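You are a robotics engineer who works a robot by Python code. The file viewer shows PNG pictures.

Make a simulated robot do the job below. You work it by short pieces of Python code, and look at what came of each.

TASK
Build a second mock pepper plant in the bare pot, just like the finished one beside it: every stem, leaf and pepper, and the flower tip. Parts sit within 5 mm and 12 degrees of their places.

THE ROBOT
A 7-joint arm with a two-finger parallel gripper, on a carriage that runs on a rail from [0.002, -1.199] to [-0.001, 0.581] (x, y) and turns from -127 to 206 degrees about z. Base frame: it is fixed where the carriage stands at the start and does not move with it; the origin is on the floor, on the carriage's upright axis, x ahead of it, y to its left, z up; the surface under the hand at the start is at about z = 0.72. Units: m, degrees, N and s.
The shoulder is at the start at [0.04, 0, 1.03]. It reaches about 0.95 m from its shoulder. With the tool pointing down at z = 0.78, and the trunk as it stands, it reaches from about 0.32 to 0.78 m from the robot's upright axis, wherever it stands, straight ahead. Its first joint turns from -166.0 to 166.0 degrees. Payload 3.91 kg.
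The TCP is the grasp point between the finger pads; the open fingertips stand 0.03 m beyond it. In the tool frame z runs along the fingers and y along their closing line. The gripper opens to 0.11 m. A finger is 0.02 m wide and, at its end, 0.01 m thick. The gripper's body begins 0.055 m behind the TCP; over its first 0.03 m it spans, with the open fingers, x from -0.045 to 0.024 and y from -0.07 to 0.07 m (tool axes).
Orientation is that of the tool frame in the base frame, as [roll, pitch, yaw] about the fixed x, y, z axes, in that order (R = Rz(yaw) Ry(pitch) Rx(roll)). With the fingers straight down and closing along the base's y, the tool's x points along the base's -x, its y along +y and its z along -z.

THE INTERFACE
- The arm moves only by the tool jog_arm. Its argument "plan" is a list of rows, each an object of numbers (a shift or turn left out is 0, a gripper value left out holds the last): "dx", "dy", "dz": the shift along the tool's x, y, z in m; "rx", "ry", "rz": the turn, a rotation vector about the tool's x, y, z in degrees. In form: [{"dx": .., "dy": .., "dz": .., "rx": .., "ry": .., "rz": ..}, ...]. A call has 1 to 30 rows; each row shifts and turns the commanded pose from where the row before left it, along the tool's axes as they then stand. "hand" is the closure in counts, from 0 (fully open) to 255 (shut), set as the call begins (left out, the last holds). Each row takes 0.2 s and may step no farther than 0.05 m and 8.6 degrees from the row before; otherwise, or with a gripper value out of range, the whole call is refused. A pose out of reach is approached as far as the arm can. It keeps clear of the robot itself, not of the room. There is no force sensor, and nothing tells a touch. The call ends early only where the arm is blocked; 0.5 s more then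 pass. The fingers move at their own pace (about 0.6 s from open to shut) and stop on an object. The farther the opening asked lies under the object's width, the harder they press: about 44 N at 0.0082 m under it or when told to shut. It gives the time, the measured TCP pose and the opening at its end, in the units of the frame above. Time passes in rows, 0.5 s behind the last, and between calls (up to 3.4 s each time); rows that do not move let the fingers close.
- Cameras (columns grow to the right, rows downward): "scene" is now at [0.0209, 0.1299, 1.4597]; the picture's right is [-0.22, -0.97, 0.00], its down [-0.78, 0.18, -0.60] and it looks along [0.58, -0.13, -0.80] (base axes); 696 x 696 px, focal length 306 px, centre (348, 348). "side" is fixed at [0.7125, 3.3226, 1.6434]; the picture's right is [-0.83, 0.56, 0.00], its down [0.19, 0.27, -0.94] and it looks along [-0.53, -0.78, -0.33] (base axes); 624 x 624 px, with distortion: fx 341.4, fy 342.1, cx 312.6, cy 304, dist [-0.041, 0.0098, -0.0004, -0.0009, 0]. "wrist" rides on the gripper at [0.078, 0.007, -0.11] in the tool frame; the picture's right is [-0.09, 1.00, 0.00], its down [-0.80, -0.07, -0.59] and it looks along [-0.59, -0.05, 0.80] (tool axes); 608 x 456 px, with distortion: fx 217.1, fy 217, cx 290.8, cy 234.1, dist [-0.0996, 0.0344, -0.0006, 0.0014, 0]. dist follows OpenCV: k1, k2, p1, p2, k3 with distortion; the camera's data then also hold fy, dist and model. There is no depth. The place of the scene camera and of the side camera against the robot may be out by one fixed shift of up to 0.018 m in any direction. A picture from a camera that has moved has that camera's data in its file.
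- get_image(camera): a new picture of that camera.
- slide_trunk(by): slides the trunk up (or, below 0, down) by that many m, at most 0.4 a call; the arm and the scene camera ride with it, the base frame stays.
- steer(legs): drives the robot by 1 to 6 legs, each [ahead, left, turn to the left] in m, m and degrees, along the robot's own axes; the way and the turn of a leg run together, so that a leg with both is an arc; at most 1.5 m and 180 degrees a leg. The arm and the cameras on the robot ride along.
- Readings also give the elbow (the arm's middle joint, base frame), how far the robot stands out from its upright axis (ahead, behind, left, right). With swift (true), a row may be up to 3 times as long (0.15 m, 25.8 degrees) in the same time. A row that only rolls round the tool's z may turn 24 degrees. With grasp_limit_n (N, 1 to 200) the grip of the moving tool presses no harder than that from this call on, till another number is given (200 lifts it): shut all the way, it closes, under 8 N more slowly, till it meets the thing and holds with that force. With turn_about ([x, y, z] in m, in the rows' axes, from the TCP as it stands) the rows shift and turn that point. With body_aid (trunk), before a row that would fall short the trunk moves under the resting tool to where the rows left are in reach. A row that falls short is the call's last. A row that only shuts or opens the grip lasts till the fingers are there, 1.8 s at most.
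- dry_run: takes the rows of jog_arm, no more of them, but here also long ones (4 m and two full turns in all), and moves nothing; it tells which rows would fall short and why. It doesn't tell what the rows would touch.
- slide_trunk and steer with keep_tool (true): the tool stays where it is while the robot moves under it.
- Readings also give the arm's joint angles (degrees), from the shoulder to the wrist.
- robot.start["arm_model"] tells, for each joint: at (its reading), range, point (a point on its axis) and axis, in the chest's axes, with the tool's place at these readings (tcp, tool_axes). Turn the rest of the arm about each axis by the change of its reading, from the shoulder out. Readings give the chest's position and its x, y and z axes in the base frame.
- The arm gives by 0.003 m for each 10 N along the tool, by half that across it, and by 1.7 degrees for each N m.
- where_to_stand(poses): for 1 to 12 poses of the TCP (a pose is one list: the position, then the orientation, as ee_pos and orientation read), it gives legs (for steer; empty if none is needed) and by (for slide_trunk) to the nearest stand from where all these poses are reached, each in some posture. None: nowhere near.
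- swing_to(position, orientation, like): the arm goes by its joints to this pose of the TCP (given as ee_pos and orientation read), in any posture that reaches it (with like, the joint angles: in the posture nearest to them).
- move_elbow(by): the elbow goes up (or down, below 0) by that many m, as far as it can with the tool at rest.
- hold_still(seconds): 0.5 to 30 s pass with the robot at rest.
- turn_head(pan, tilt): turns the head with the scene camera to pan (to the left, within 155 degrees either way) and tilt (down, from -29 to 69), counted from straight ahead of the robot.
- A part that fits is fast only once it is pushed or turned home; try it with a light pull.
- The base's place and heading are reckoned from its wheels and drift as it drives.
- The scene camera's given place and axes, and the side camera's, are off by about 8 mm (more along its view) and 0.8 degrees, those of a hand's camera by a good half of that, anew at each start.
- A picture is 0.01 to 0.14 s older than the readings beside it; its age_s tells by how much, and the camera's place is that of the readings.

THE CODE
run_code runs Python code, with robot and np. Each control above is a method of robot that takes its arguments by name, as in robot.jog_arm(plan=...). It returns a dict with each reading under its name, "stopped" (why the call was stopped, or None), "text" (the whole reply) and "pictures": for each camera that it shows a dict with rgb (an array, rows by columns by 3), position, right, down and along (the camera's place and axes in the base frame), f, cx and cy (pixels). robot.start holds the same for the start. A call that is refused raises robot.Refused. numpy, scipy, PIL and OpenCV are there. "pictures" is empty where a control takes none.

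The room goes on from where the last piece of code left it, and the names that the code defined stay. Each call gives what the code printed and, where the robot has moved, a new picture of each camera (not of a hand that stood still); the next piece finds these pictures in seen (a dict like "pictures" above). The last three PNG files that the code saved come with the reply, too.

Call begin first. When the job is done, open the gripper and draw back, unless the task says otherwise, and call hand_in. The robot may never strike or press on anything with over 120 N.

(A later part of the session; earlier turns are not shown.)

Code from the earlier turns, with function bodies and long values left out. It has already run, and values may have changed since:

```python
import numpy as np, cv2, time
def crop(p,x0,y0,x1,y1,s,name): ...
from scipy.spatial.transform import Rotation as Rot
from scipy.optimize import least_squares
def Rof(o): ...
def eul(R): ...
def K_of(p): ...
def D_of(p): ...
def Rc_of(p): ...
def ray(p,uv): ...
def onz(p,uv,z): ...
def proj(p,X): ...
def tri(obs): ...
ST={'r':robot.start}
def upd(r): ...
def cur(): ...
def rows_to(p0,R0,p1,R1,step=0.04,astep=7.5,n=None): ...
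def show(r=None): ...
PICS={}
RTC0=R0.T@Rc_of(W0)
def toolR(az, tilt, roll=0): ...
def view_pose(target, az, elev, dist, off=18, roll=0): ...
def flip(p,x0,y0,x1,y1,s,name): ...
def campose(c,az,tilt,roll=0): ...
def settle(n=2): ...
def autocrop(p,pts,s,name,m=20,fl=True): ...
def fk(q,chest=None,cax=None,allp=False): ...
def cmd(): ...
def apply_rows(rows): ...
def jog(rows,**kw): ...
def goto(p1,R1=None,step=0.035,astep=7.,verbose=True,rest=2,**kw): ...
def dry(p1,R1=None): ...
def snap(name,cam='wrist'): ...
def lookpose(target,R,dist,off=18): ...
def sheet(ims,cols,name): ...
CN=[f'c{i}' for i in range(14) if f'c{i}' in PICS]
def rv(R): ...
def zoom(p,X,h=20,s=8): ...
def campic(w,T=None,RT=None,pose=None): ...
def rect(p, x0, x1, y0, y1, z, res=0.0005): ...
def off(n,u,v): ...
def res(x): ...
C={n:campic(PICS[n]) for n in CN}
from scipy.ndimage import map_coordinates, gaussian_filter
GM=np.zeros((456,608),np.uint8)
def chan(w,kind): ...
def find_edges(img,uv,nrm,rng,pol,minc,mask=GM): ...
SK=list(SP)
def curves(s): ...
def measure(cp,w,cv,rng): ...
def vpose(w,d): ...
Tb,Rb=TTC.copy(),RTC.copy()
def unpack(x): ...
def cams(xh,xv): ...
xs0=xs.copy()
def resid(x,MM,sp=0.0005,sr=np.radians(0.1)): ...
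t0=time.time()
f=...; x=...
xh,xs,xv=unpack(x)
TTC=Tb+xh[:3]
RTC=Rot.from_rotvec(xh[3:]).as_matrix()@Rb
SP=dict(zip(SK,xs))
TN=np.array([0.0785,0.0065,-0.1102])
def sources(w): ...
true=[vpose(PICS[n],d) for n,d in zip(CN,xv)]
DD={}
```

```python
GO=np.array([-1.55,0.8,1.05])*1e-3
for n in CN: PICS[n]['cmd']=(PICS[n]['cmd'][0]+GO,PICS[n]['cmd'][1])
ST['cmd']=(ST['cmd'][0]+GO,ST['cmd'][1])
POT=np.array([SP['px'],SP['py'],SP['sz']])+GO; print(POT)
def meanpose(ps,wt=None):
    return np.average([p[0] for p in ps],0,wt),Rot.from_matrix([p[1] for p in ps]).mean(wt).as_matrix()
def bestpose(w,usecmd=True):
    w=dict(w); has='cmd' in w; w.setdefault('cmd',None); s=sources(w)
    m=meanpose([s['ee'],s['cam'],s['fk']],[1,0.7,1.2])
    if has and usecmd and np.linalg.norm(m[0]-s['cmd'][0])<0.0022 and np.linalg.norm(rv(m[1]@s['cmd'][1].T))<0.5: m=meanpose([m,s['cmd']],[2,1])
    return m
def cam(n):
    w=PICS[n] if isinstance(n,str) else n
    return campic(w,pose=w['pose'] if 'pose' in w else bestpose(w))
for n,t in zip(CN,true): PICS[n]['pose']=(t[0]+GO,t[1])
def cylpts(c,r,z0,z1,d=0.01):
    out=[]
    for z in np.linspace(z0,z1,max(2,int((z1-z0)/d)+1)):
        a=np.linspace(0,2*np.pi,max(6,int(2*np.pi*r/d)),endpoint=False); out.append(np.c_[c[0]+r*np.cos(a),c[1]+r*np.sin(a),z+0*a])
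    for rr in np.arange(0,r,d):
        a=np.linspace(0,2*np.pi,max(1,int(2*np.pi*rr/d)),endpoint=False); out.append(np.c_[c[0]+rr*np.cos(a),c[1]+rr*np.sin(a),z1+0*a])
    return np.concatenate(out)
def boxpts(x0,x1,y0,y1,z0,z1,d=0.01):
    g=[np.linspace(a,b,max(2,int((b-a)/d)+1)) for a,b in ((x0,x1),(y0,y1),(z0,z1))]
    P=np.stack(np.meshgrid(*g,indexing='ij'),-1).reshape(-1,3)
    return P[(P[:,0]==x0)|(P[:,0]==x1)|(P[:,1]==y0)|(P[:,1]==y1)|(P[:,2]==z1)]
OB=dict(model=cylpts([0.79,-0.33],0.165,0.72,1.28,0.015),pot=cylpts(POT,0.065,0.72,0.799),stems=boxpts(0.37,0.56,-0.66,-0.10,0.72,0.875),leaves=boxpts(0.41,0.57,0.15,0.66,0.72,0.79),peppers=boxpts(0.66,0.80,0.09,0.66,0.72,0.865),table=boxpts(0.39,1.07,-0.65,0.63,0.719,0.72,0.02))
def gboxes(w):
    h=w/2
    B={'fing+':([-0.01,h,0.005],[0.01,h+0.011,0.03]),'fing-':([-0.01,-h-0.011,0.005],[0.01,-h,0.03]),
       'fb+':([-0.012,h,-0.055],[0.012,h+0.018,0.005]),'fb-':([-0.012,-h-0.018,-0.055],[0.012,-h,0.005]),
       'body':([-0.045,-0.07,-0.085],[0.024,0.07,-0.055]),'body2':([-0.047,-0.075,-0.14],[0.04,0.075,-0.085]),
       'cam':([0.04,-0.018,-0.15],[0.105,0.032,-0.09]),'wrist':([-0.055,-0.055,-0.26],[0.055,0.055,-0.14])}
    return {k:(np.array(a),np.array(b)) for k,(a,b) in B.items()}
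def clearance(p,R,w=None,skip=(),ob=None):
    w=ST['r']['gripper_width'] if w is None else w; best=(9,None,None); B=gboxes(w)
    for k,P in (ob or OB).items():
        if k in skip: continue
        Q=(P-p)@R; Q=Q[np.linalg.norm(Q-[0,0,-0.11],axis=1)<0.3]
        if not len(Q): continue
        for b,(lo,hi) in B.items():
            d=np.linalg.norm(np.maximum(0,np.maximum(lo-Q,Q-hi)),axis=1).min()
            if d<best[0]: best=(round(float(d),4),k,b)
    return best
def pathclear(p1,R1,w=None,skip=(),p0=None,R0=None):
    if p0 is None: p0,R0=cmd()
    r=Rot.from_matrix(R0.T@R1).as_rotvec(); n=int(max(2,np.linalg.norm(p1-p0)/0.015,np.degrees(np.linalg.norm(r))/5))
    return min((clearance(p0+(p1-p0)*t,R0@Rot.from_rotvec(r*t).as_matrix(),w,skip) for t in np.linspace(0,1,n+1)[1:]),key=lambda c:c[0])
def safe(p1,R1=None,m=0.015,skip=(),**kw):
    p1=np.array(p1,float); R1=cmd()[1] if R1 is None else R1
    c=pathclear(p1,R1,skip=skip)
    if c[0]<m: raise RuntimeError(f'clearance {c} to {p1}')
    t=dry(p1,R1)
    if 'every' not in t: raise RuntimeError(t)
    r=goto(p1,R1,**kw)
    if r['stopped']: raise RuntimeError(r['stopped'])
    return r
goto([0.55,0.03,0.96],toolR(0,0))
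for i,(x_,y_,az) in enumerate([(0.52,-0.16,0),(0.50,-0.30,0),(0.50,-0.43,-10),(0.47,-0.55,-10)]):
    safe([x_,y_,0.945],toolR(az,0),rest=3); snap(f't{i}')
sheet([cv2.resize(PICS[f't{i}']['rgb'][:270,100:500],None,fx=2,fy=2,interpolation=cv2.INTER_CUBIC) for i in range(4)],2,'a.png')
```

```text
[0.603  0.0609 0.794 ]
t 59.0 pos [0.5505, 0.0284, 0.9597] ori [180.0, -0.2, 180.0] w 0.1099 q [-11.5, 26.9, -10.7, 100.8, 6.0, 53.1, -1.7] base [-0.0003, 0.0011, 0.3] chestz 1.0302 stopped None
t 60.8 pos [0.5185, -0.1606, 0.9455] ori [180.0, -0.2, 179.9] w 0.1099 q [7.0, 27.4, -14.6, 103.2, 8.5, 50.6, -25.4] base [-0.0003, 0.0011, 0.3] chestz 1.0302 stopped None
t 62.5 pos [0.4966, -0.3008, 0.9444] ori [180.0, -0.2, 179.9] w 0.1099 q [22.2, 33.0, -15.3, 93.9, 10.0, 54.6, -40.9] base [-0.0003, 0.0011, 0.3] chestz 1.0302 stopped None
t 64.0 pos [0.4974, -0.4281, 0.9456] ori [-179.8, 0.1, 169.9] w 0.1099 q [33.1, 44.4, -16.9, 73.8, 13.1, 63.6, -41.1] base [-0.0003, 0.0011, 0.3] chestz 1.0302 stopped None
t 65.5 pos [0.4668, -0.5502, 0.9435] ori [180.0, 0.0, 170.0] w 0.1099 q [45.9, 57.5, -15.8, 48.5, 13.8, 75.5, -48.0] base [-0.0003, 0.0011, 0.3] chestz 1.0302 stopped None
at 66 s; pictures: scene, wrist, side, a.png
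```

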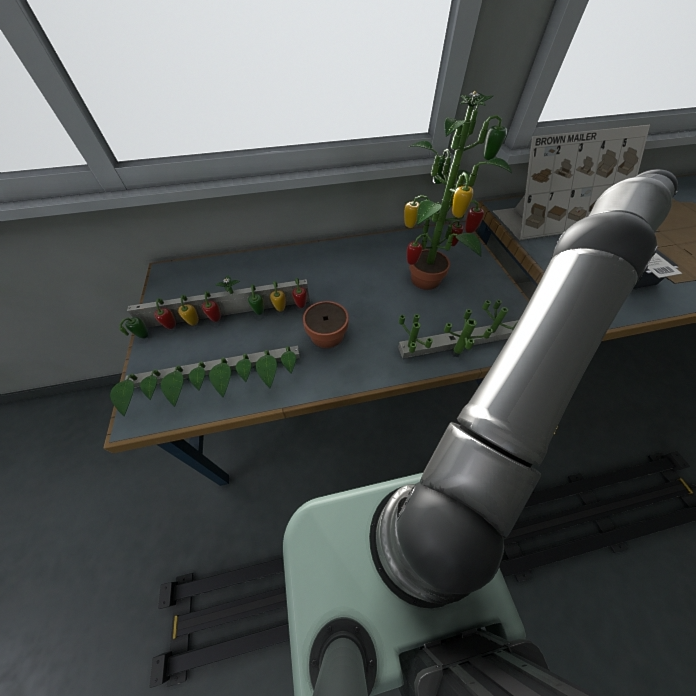

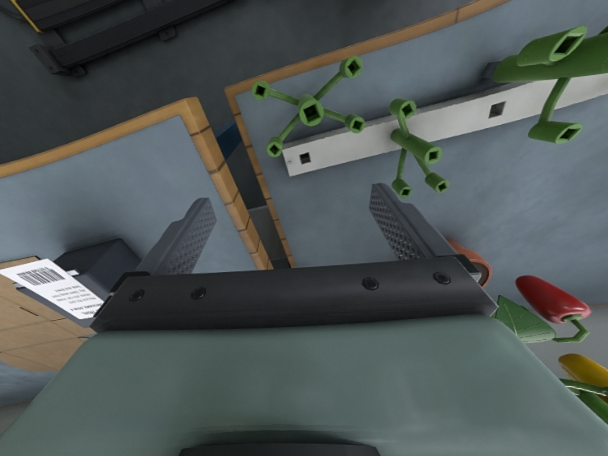

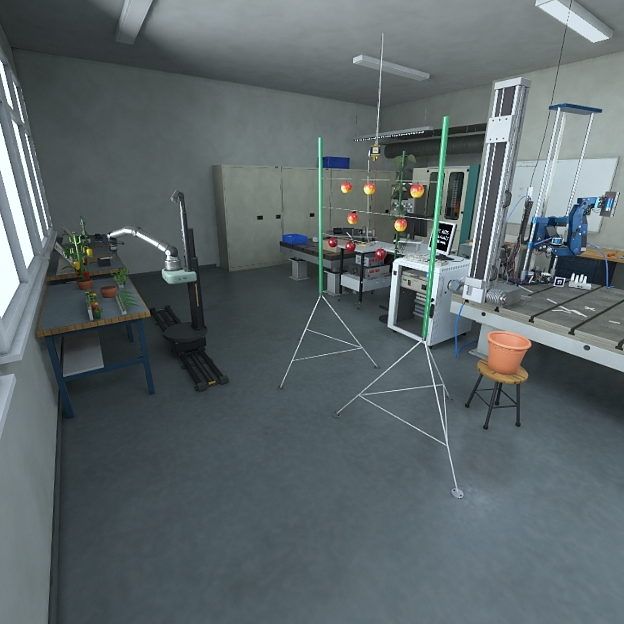

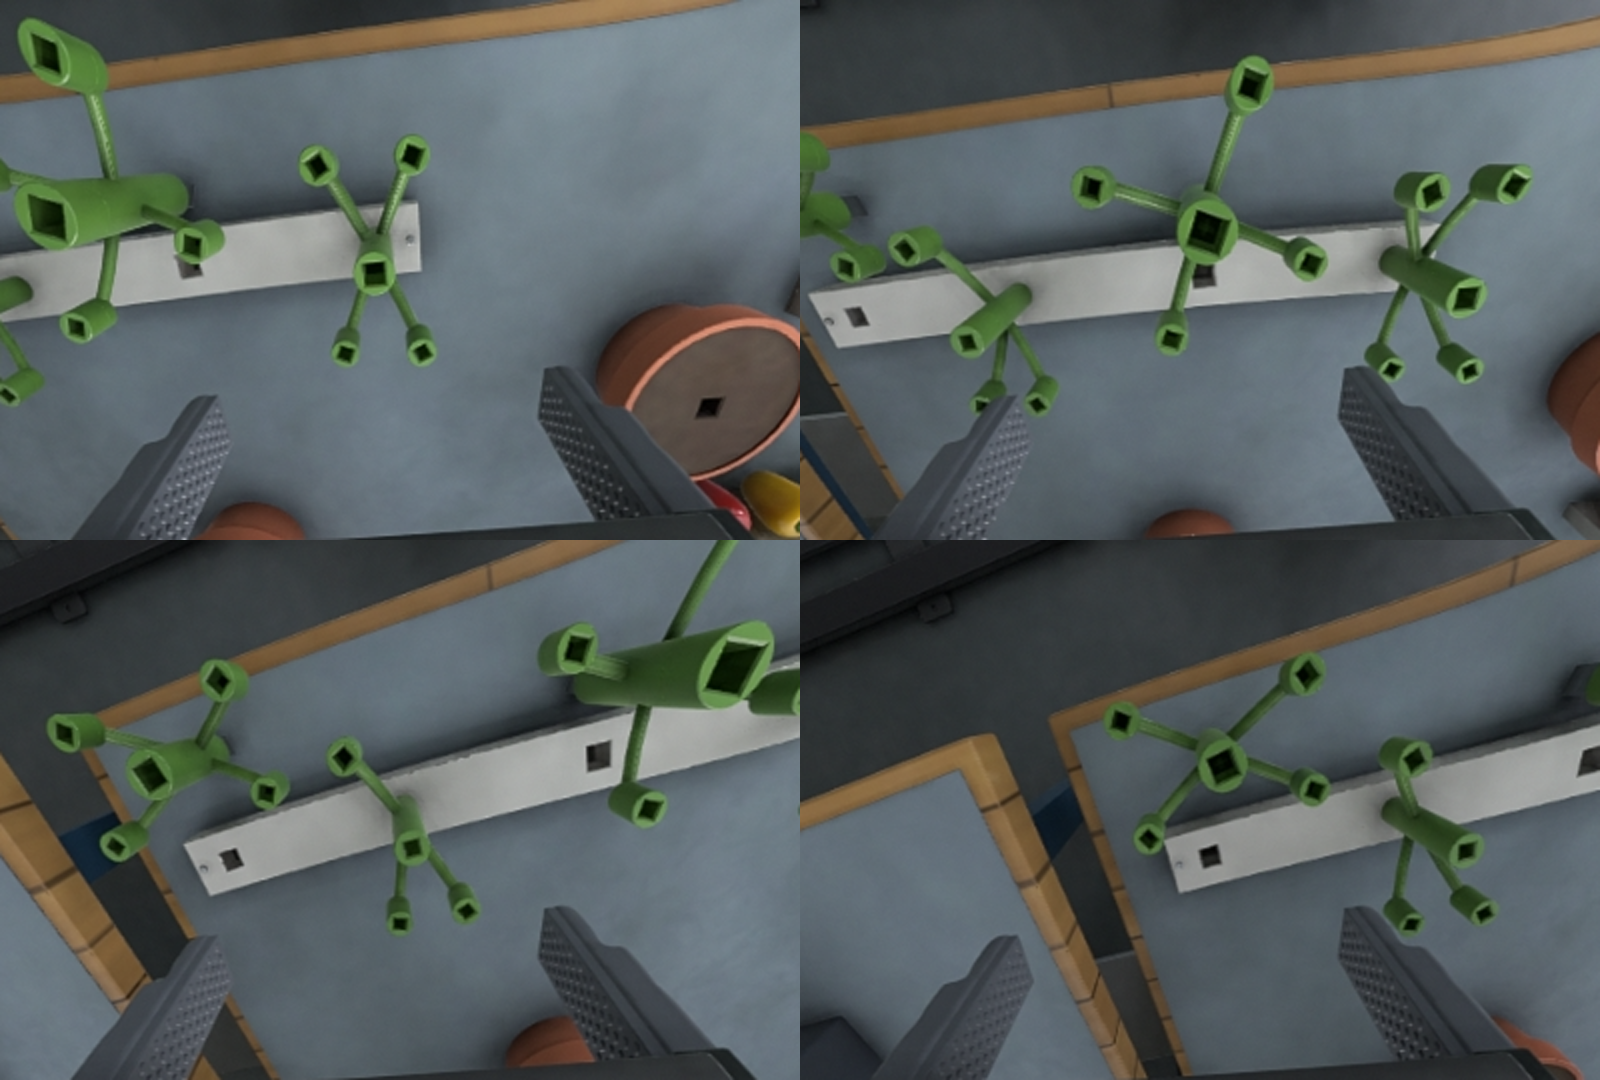

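```python
safe([0.36,-0.52,0.96],toolR(-20,15))
for i,(c,az,ti) in enumerate([([0.25,-0.49,0.90],-20,50),([0.27,-0.34,0.92],-10,45),([0.30,-0.20,0.98],-15,25),([0.40,-0.02,0.99],-55,25)]):
    p,R=campose(c,az,ti); p=np.array(c)-R@TTC
    try:
        safe(p,R,rest=3); snap(f't{i+4}')
    except RuntimeError as e: print(i,e)
sheet([cv2.resize(PICS[f't{i}']['rgb'][:270,100:500][::-1,::-1],None,fx=2,fy=2,interpolation=cv2.INTER_CUBIC) for i in range(4,8) if f't{i}' in PICS],2,'a.png')
```

```text
t 67.0 pos [0.3577, -0.5193, 0.9594] ori [179.8, 15.0, 159.7] w 0.1099 q [51.5, 35.2, -14.8, 88.6, 25.2, 48.6, -58.1] base [-0.0003, 0.0011, 0.3] chestz 1.0302 stopped None
0 clearance (0.0, 'stems', 'fing+') to [ 0.3665 -0.5401  0.8883]
1 clearance (0.0, 'stems', 'fing-') to [ 0.3919 -0.3688  0.8973]
2 clearance (0.0095, 'stems', 'fing-') to [ 0.4042 -0.2354  0.9159]
t 70.1 pos [0.4575, -0.1142, 0.925] ori [-179.8, 24.9, 124.8] w 0.1099 q [-42.5, 24.8, -56.4, 130.4, 7.5, 17.8, 40.3] base [-0.0003, 0.0011, 0.3] chestz 1.0301 stopped None
at 70 s; pictures: scene, wrist, side, a.png
```

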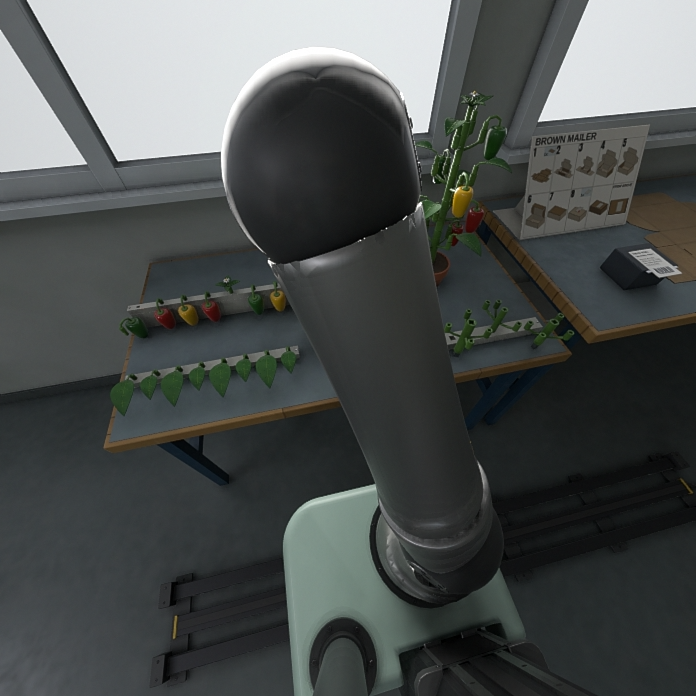

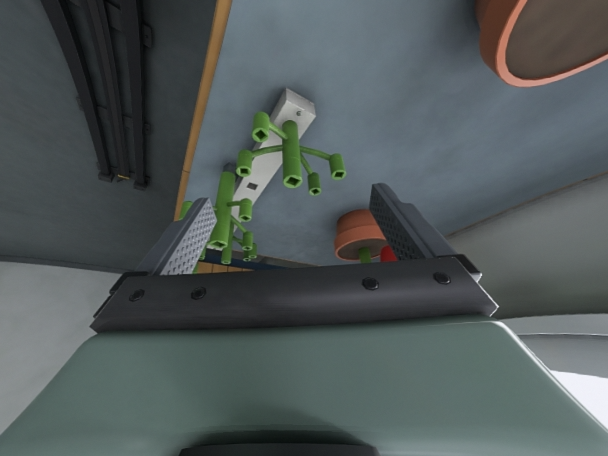

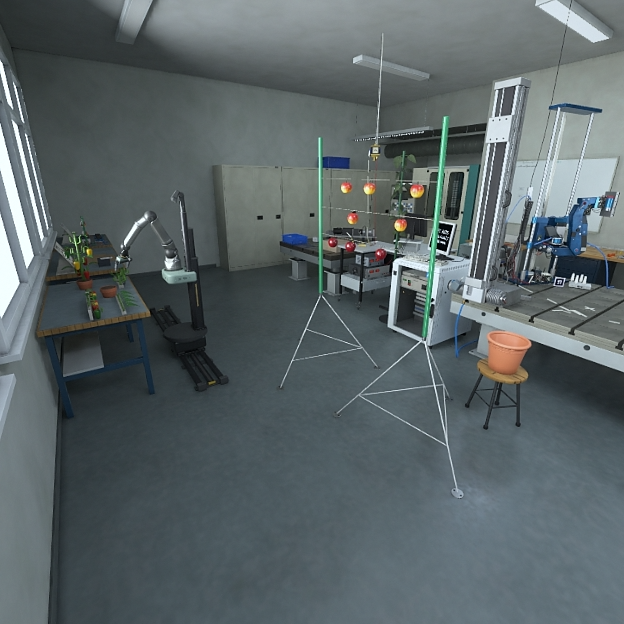

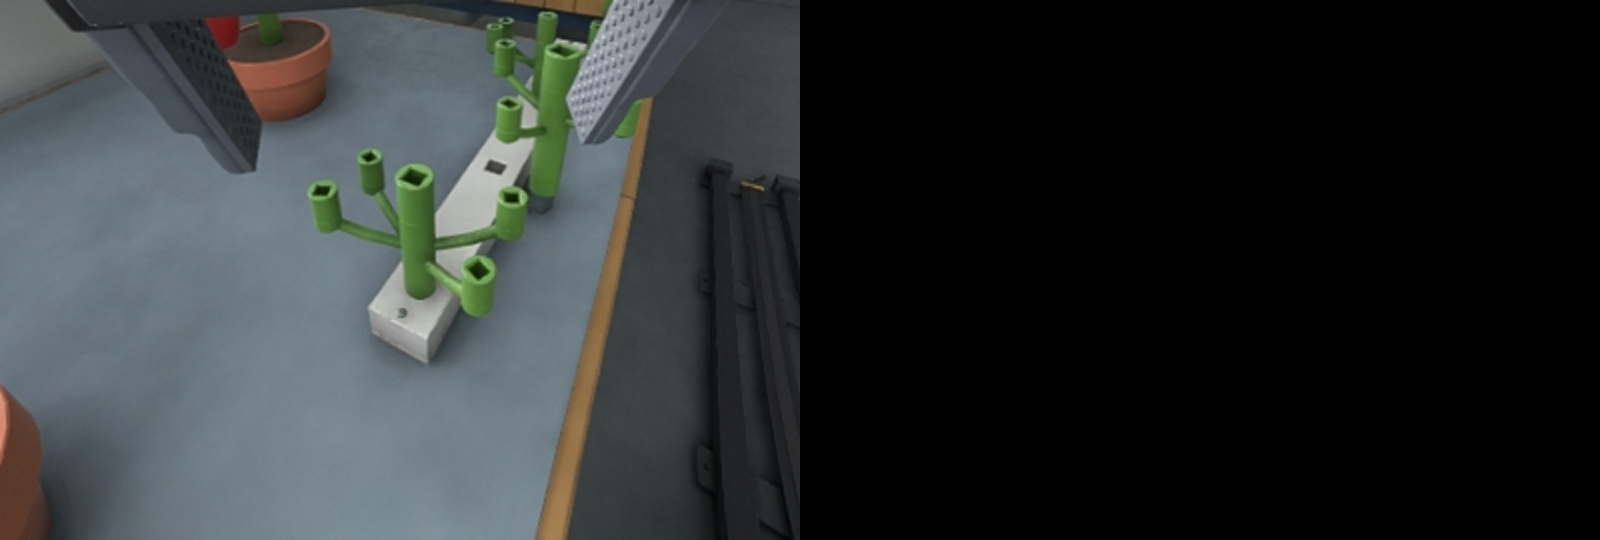

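```python
def sh2(k,u,v): return ((u-800*(k%2)+0.5)/2-0.5+100,(v-540*(k//2)+0.5)/2-0.5)
PK={'A0':{0:(374,271),1:(1466,296)},'A1':{0:(317,164),1:(1429,191)},'A2':{0:(411,154),1:(1515,184)},'A3':{0:(345,352),1:(1390,368)},'A4':{0:(422,351),1:(1468,370)},
'B0':{0:(46,216),1:(1208,232),2:(735,666)},'B1':{0:(44,52),1:(1251,85)},'B2':{0:(193,245),1:(1308,262)},'B3':{0:(76,327),1:(1171,338),2:(648,808)},'B4':{1:(1092,187),2:(576,650)},
'C0':{1:(968,341),2:(411,847),3:(1465,849)},'C1':{1:(905,247),2:(344,756),3:(1413,756)},'C2':{1:(1040,403),2:(465,910),3:(1483,912)},'C3':{2:(399,922),3:(1410,923)},
'D0':{2:(151,775),3:(1223,764)},'D1':{2:(220,680),3:(1305,675)},'D2':{2:(267,792),3:(1313,790)},'D3':{2:(116,847),3:(1149,836)},'D4':{2:(66,732),3:(1121,720)}}
SOCK={}
for k,o in PK.items():
    X,e=tri([(cam(f't{i}'),sh2(i,*uv)) for i,uv in o.items()]); SOCK[k]=X
    d=X-SOCK[k[0]+'0']; print(k,X,'r %.1f az %.1f dz %.1f'%(np.hypot(*d[:2])*1e3,np.degrees(np.arctan2(d[1],d[0])),d[2]*1e3),e)
def patch(n,X,h=0.016,N=200): return rect(cam(n),X[0]-h,X[0]+h,X[1]-h,X[1]+h,X[2],2*h/N)[:N,:N]
sheet([patch(n,SOCK[k]) for n,ks in (('t0','A0 A1 A2 A3 A4'),('t1','B0 B1 B2 B3 B4'),('t2','C0 C1 C2 C3 B0'),('t3','D0 D1 D2 D3 D4')) for k in ks.split()],5,'a.png')
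```

```text
A0 [ 0.4898 -0.1606  0.8373] r 0.0 az 0.0 dz 0.0 [[0.0, -0.7], [-0.2, 0.6]]
A1 [ 0.445  -0.1819  0.8223] r 49.6 az -154.6 dz -15.0 [[-0.0, -0.8], [-0.2, 0.8]]
A2 [ 0.4451 -0.1402  0.8187] r 49.3 az 155.4 dz -18.6 [[0.1, -0.8], [-0.4, 0.8]]
A3 [ 0.5358 -0.1818  0.8162] r 50.6 az -24.8 dz -21.1 [[0.0, -0.7], [-0.1, 0.7]]
A4 [ 0.5361 -0.1392  0.8241] r 51.0 az 24.8 dz -13.2 [[0.0, -0.5], [-0.1, 0.5]]
B0 [ 0.4496 -0.2862  0.8628] r 0.0 az 0.0 dz 0.0 [[-0.1, -1.2], [-0.4, 0.3], [0.2, 1.0]]
B1 [ 0.404  -0.2674  0.8512] r 49.2 az 157.6 dz -11.6 [[-0.3, -0.7], [-0.1, 0.6]]
B2 [ 0.4693 -0.2404  0.8398] r 49.8 az 66.7 dz -23.1 [[-0.1, -1.1], [-0.2, 1.1]]
B3 [ 0.496  -0.3055  0.8497] r 50.3 az -22.7 dz -13.1 [[-0.1, -1.4], [-0.3, 0.7], [0.2, 0.8]]
B4 [ 0.4306 -0.3322  0.8392] r 49.7 az -112.4 dz -23.6 [[0.1, 0.3], [-0.0, -0.3]]
C0 [ 0.4906 -0.4108  0.8362] r 0.0 az 0.0 dz 0.0 [[-0.5, -0.2], [0.7, -0.3], [-0.5, 0.5]]
C1 [ 0.4448 -0.432   0.8236] r 50.5 az -155.2 dz -12.6 [[-0.1, -0.2], [0.1, -0.4], [-0.1, 0.6]]
C2 [ 0.5368 -0.389   0.8225] r 51.1 az 25.3 dz -13.7 [[-0.6, 0.1], [1.2, -0.2], [-0.8, 0.0]]
C3 [ 0.5366 -0.4283  0.8176] r 49.2 az -20.8 dz -18.6 [[-0.0, -0.1], [-0.0, 0.1]]
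D0 [ 0.4259 -0.5193  0.8323] r 0.0 az 0.0 dz 0.0 [[-0.2, -0.7], [-0.0, 0.7]]
D1 [ 0.4012 -0.4763  0.8179] r 49.6 az 119.8 dz -14.5 [[0.0, 0.1], [0.0, -0.1]]
D2 [ 0.4511 -0.4764  0.8111] r 49.8 az 59.6 dz -21.3 [[0.0, 0.0], [0.0, -0.0]]
D3 [ 0.4506 -0.5622  0.8215] r 49.5 az -60.0 dz -10.9 [[-0.2, -0.9], [0.0, 1.0]]
D4 [ 0.3972 -0.5599  0.8123] r 49.7 az -125.2 dz -20.0 [[-0.0, -0.1], [0.0, 0.1]]
at 70 s; pictures: a.png
```

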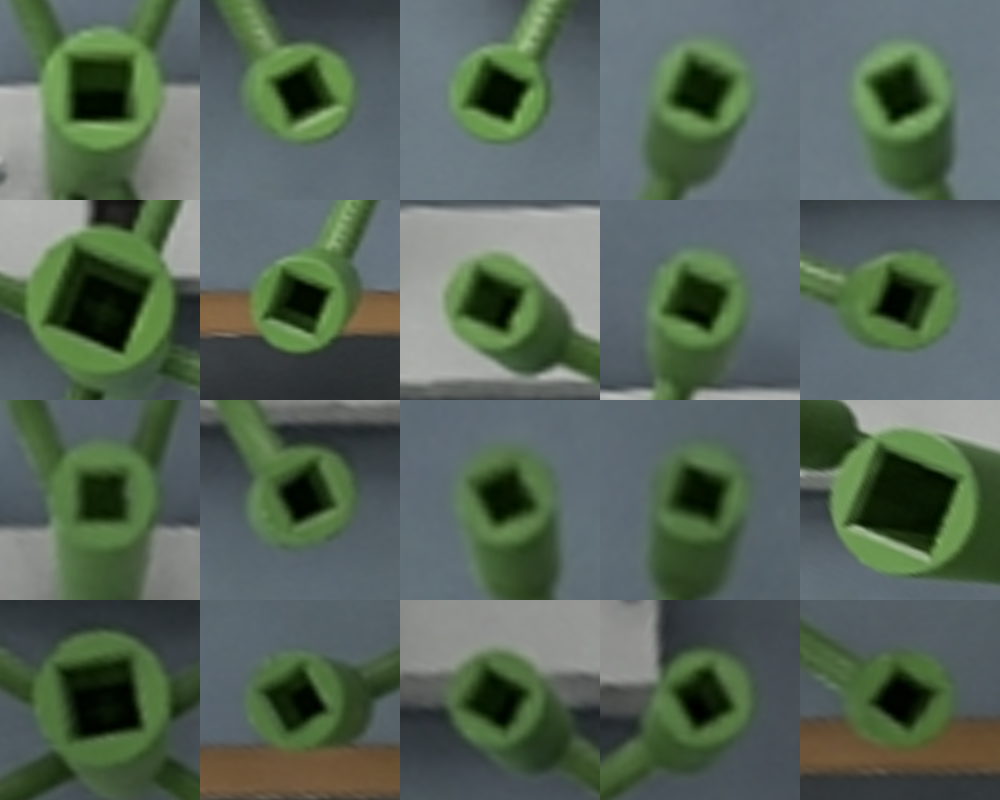

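```python
def stempts(S,zb):
    out=[cylpts(S[0],0.012,zb,S[0][2],0.005)]
    for c in S[1:]:
        out.append(cylpts(c,0.008,c[2]-0.025,c[2],0.005)); out.append(np.linspace([c[0],c[1],c[2]-0.022],[S[0][0],S[0][1],c[2]-0.04],8))
    return np.concatenate(out)
del OB['stems']
for s in 'ABCD': OB['stem'+s]=stempts([SOCK[k] for k in sorted(SOCK) if k[0]==s],0.72)
OB['srack']=boxpts(0.47,0.512,-0.56,-0.127,0.72,0.749)
def campose(c,az,tilt,roll=0):
    R=toolR(az,tilt,roll); return np.array(c)-R@TTC,R
safe([0.40,-0.14,0.98],toolR(-25,25))
for i,(c,az,ti) in enumerate([([0.28,-0.16,0.97],-25,35),([0.24,-0.27,0.92],-15,48),([0.23,-0.42,0.91],-25,50),([0.25,-0.60,0.92],10,45)]):
    p,R=campose(c,az,ti)
    try:
        safe(p,R,rest=3,m=0.02); snap(f't{i+8}')
    except RuntimeError as e: print(i,e)
sheet([cv2.resize(PICS[f't{i}']['rgb'][:270,100:500][::-1,::-1],None,fx=2,fy=2,interpolation=cv2.INTER_CUBIC) for i in range(8,12) if f't{i}' in PICS],2,'a.png')
```

```text
t 71.5 pos [0.3983, -0.1393, 0.9791] ori [-179.9, 25.2, 155.2] w 0.1099 q [-41.2, -1.6, -60.7, 139.7, -12.7, 16.4, 16.5] base [-0.0003, 0.0011, 0.3] chestz 1.0301 stopped None
t 75.0 pos [0.3852, -0.2144, 0.9255] ori [-180.0, 35.0, 154.7] w 0.1099 q [60.7, 10.2, 27.5, 144.7, -6.3, -8.5, -3.4] base [-0.0003, 0.0011, 0.3] chestz 1.0306 stopped None
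t 76.4 pos [0.3577, -0.3099, 0.9023] ori [-179.9, 48.1, 164.9] w 0.1099 q [94.2, 27.0, 40.4, 140.9, -44.1, -23.5, -0.6] base [-0.0003, 0.0011, 0.3] chestz 1.0305 stopped None
t 78.1 pos [0.3417, -0.4812, 0.8998] ori [-180.0, 49.9, 154.9] w 0.1099 q [105.2, 42.4, 44.9, 118.4, -60.3, -10.6, 9.9] base [-0.0003, 0.0011, 0.3] chestz 1.0305 stopped None
t 80.1 pos [0.3737, -0.5851, 0.8974] ori [179.7, 45.1, -170.3] w 0.1099 q [108.3, 87.2, 88.0, 73.3, -51.0, 59.2, -55.4] base [-0.0003, 0.0011, 0.3] chestz 1.0304 stopped None
at 80 s; pictures: scene, wrist, side, a.png
```

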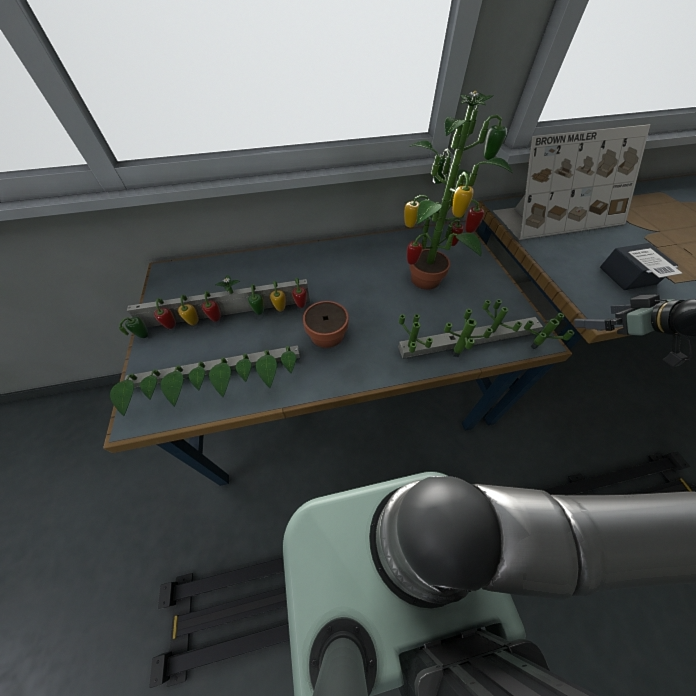

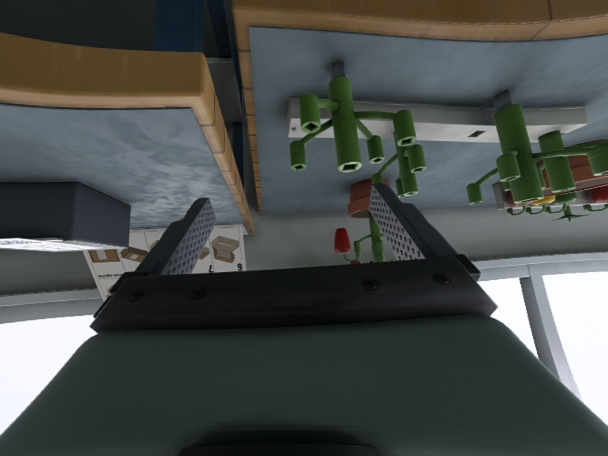

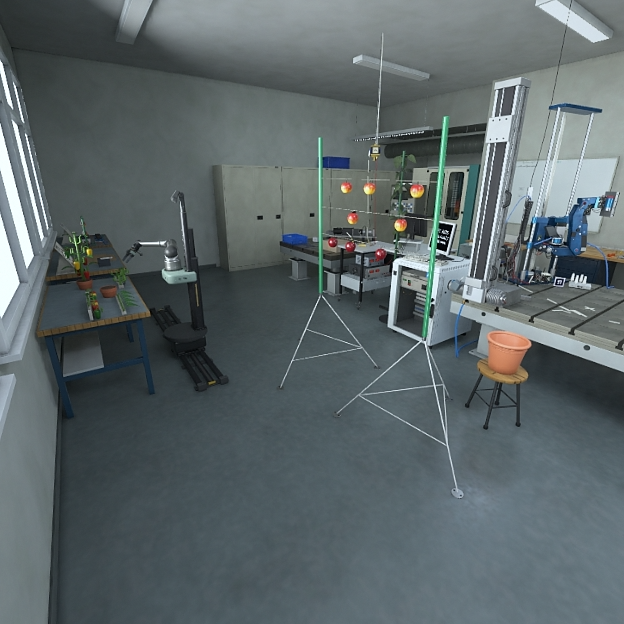

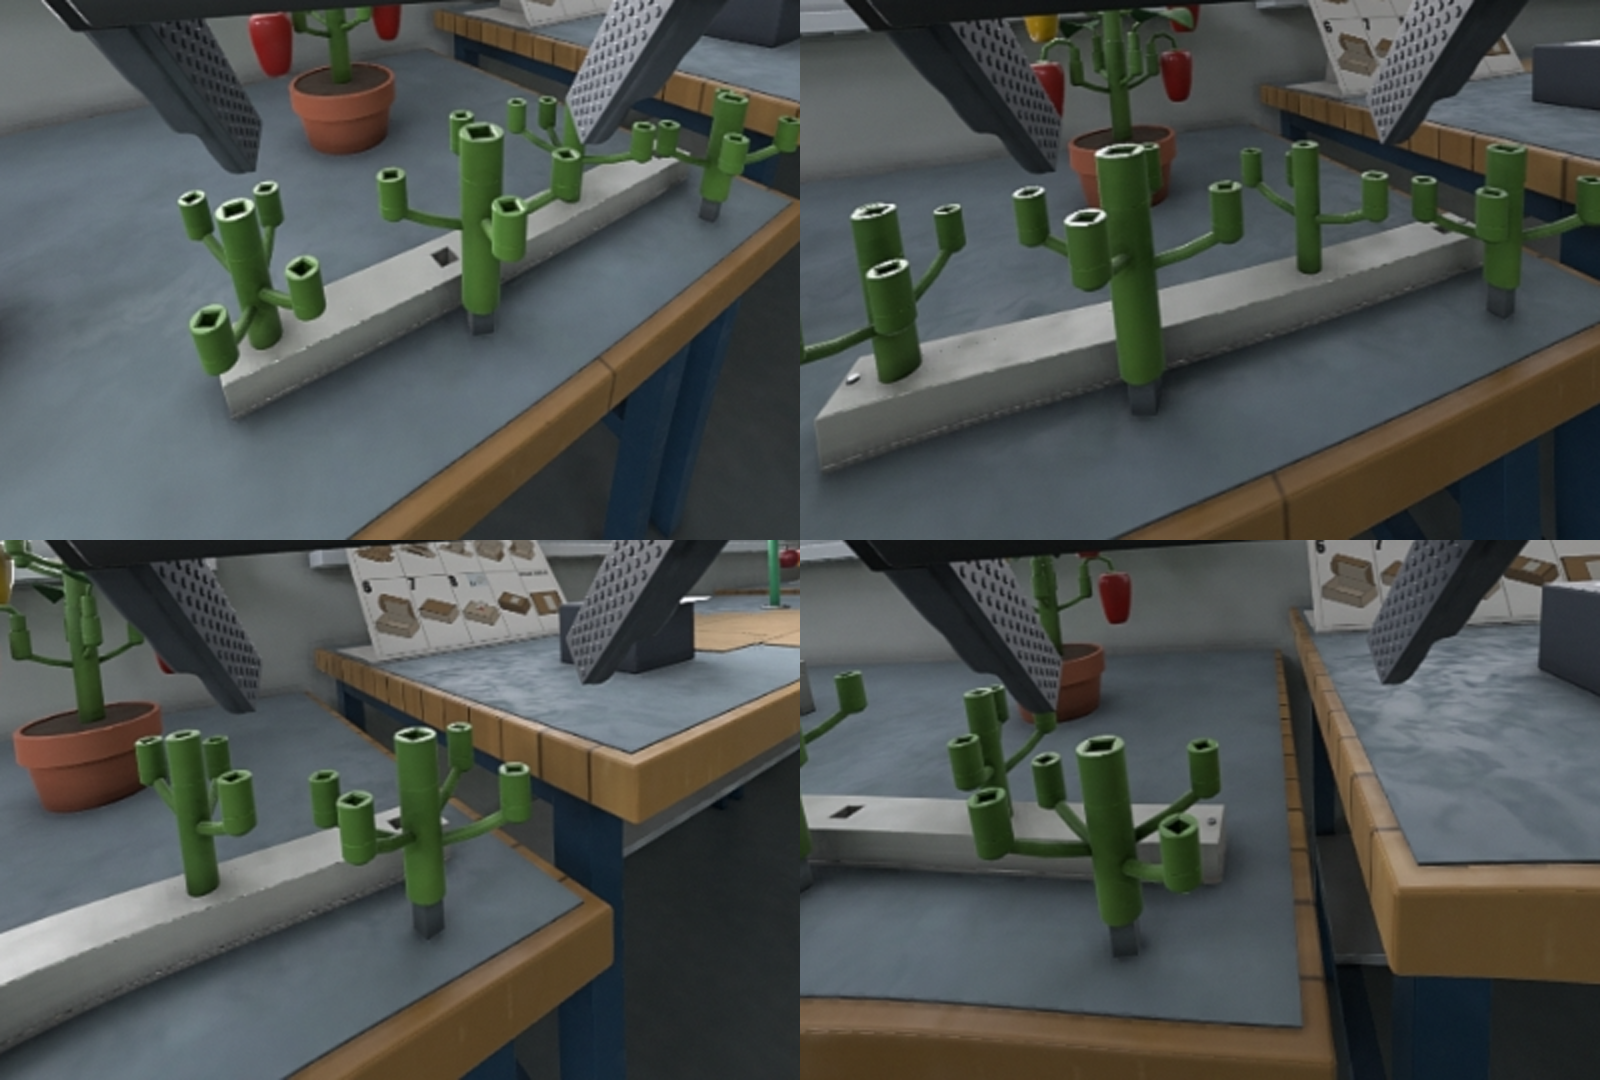

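```python
safe([0.36,-0.50,1.05],toolR(-20,15))
r=upd(robot.move_elbow(by=0.3)); show(); print(r['elbow'])
def virt(n,target,hw,hh,res=0.0004,level=True):
    c=cam(n); d=np.array(target)-c['position']
    a=d.copy()
    if level: a[2]=0
    dist=np.linalg.norm(a); a/=dist; rt=np.cross(a,[0,0,1.]); rt/=np.linalg.norm(rt); dn=np.cross(a,rt)
    f=dist/res; Wd,H=int(2*hw/res),int(2*hh/res)
    v=dict(position=c['position'],right=rt,down=dn,along=a,f=f,cx=Wd/2,cy=H/2-f*(d@dn)/dist)
    U,V=np.meshgrid(np.arange(Wd),np.arange(H)); P=c['position']+a+((U.ravel()-v['cx'])/f)[:,None]*rt+((V.ravel()-v['cy'])/f)[:,None]*dn
    uv=proj(c,P).astype(np.float32)
    v['rgb']=cv2.remap(c['rgb'],uv[:,0].reshape(H,Wd),uv[:,1].reshape(H,Wd),cv2.INTER_CUBIC); return v
def gam(im,g=0.75): return (255*(im/255.)**g).astype(np.uint8)
V={}
for n in ('m2','m3'): V[n]=virt(n,[0.79,-0.33,0.99],0.19,0.24,0.0005)
sheet([gam(V[n]['rgb']) for n in ('m2','m3')],2,'a.png')
```

```text
t 82.1 pos [0.3601, -0.4995, 1.0484] ori [-179.9, 14.9, 159.7] w 0.1099 q [105.5, 53.0, 80.9, 86.2, -51.3, 70.2, -4.0] base [-0.0003, 0.0011, 0.3] chestz 1.0303 stopped None
t 84.1 pos [0.3601, -0.4996, 1.0483] ori [-180.0, 14.9, 159.8] w 0.1099 q [75.0, 28.1, 20.4, 86.2, -0.5, 55.3, -37.4] base [-0.0003, 0.0011, 0.3] chestz 1.0303 stopped None
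[0.1067, -0.198, 1.3476]
at 84 s; pictures: scene, wrist, side, a.png
```

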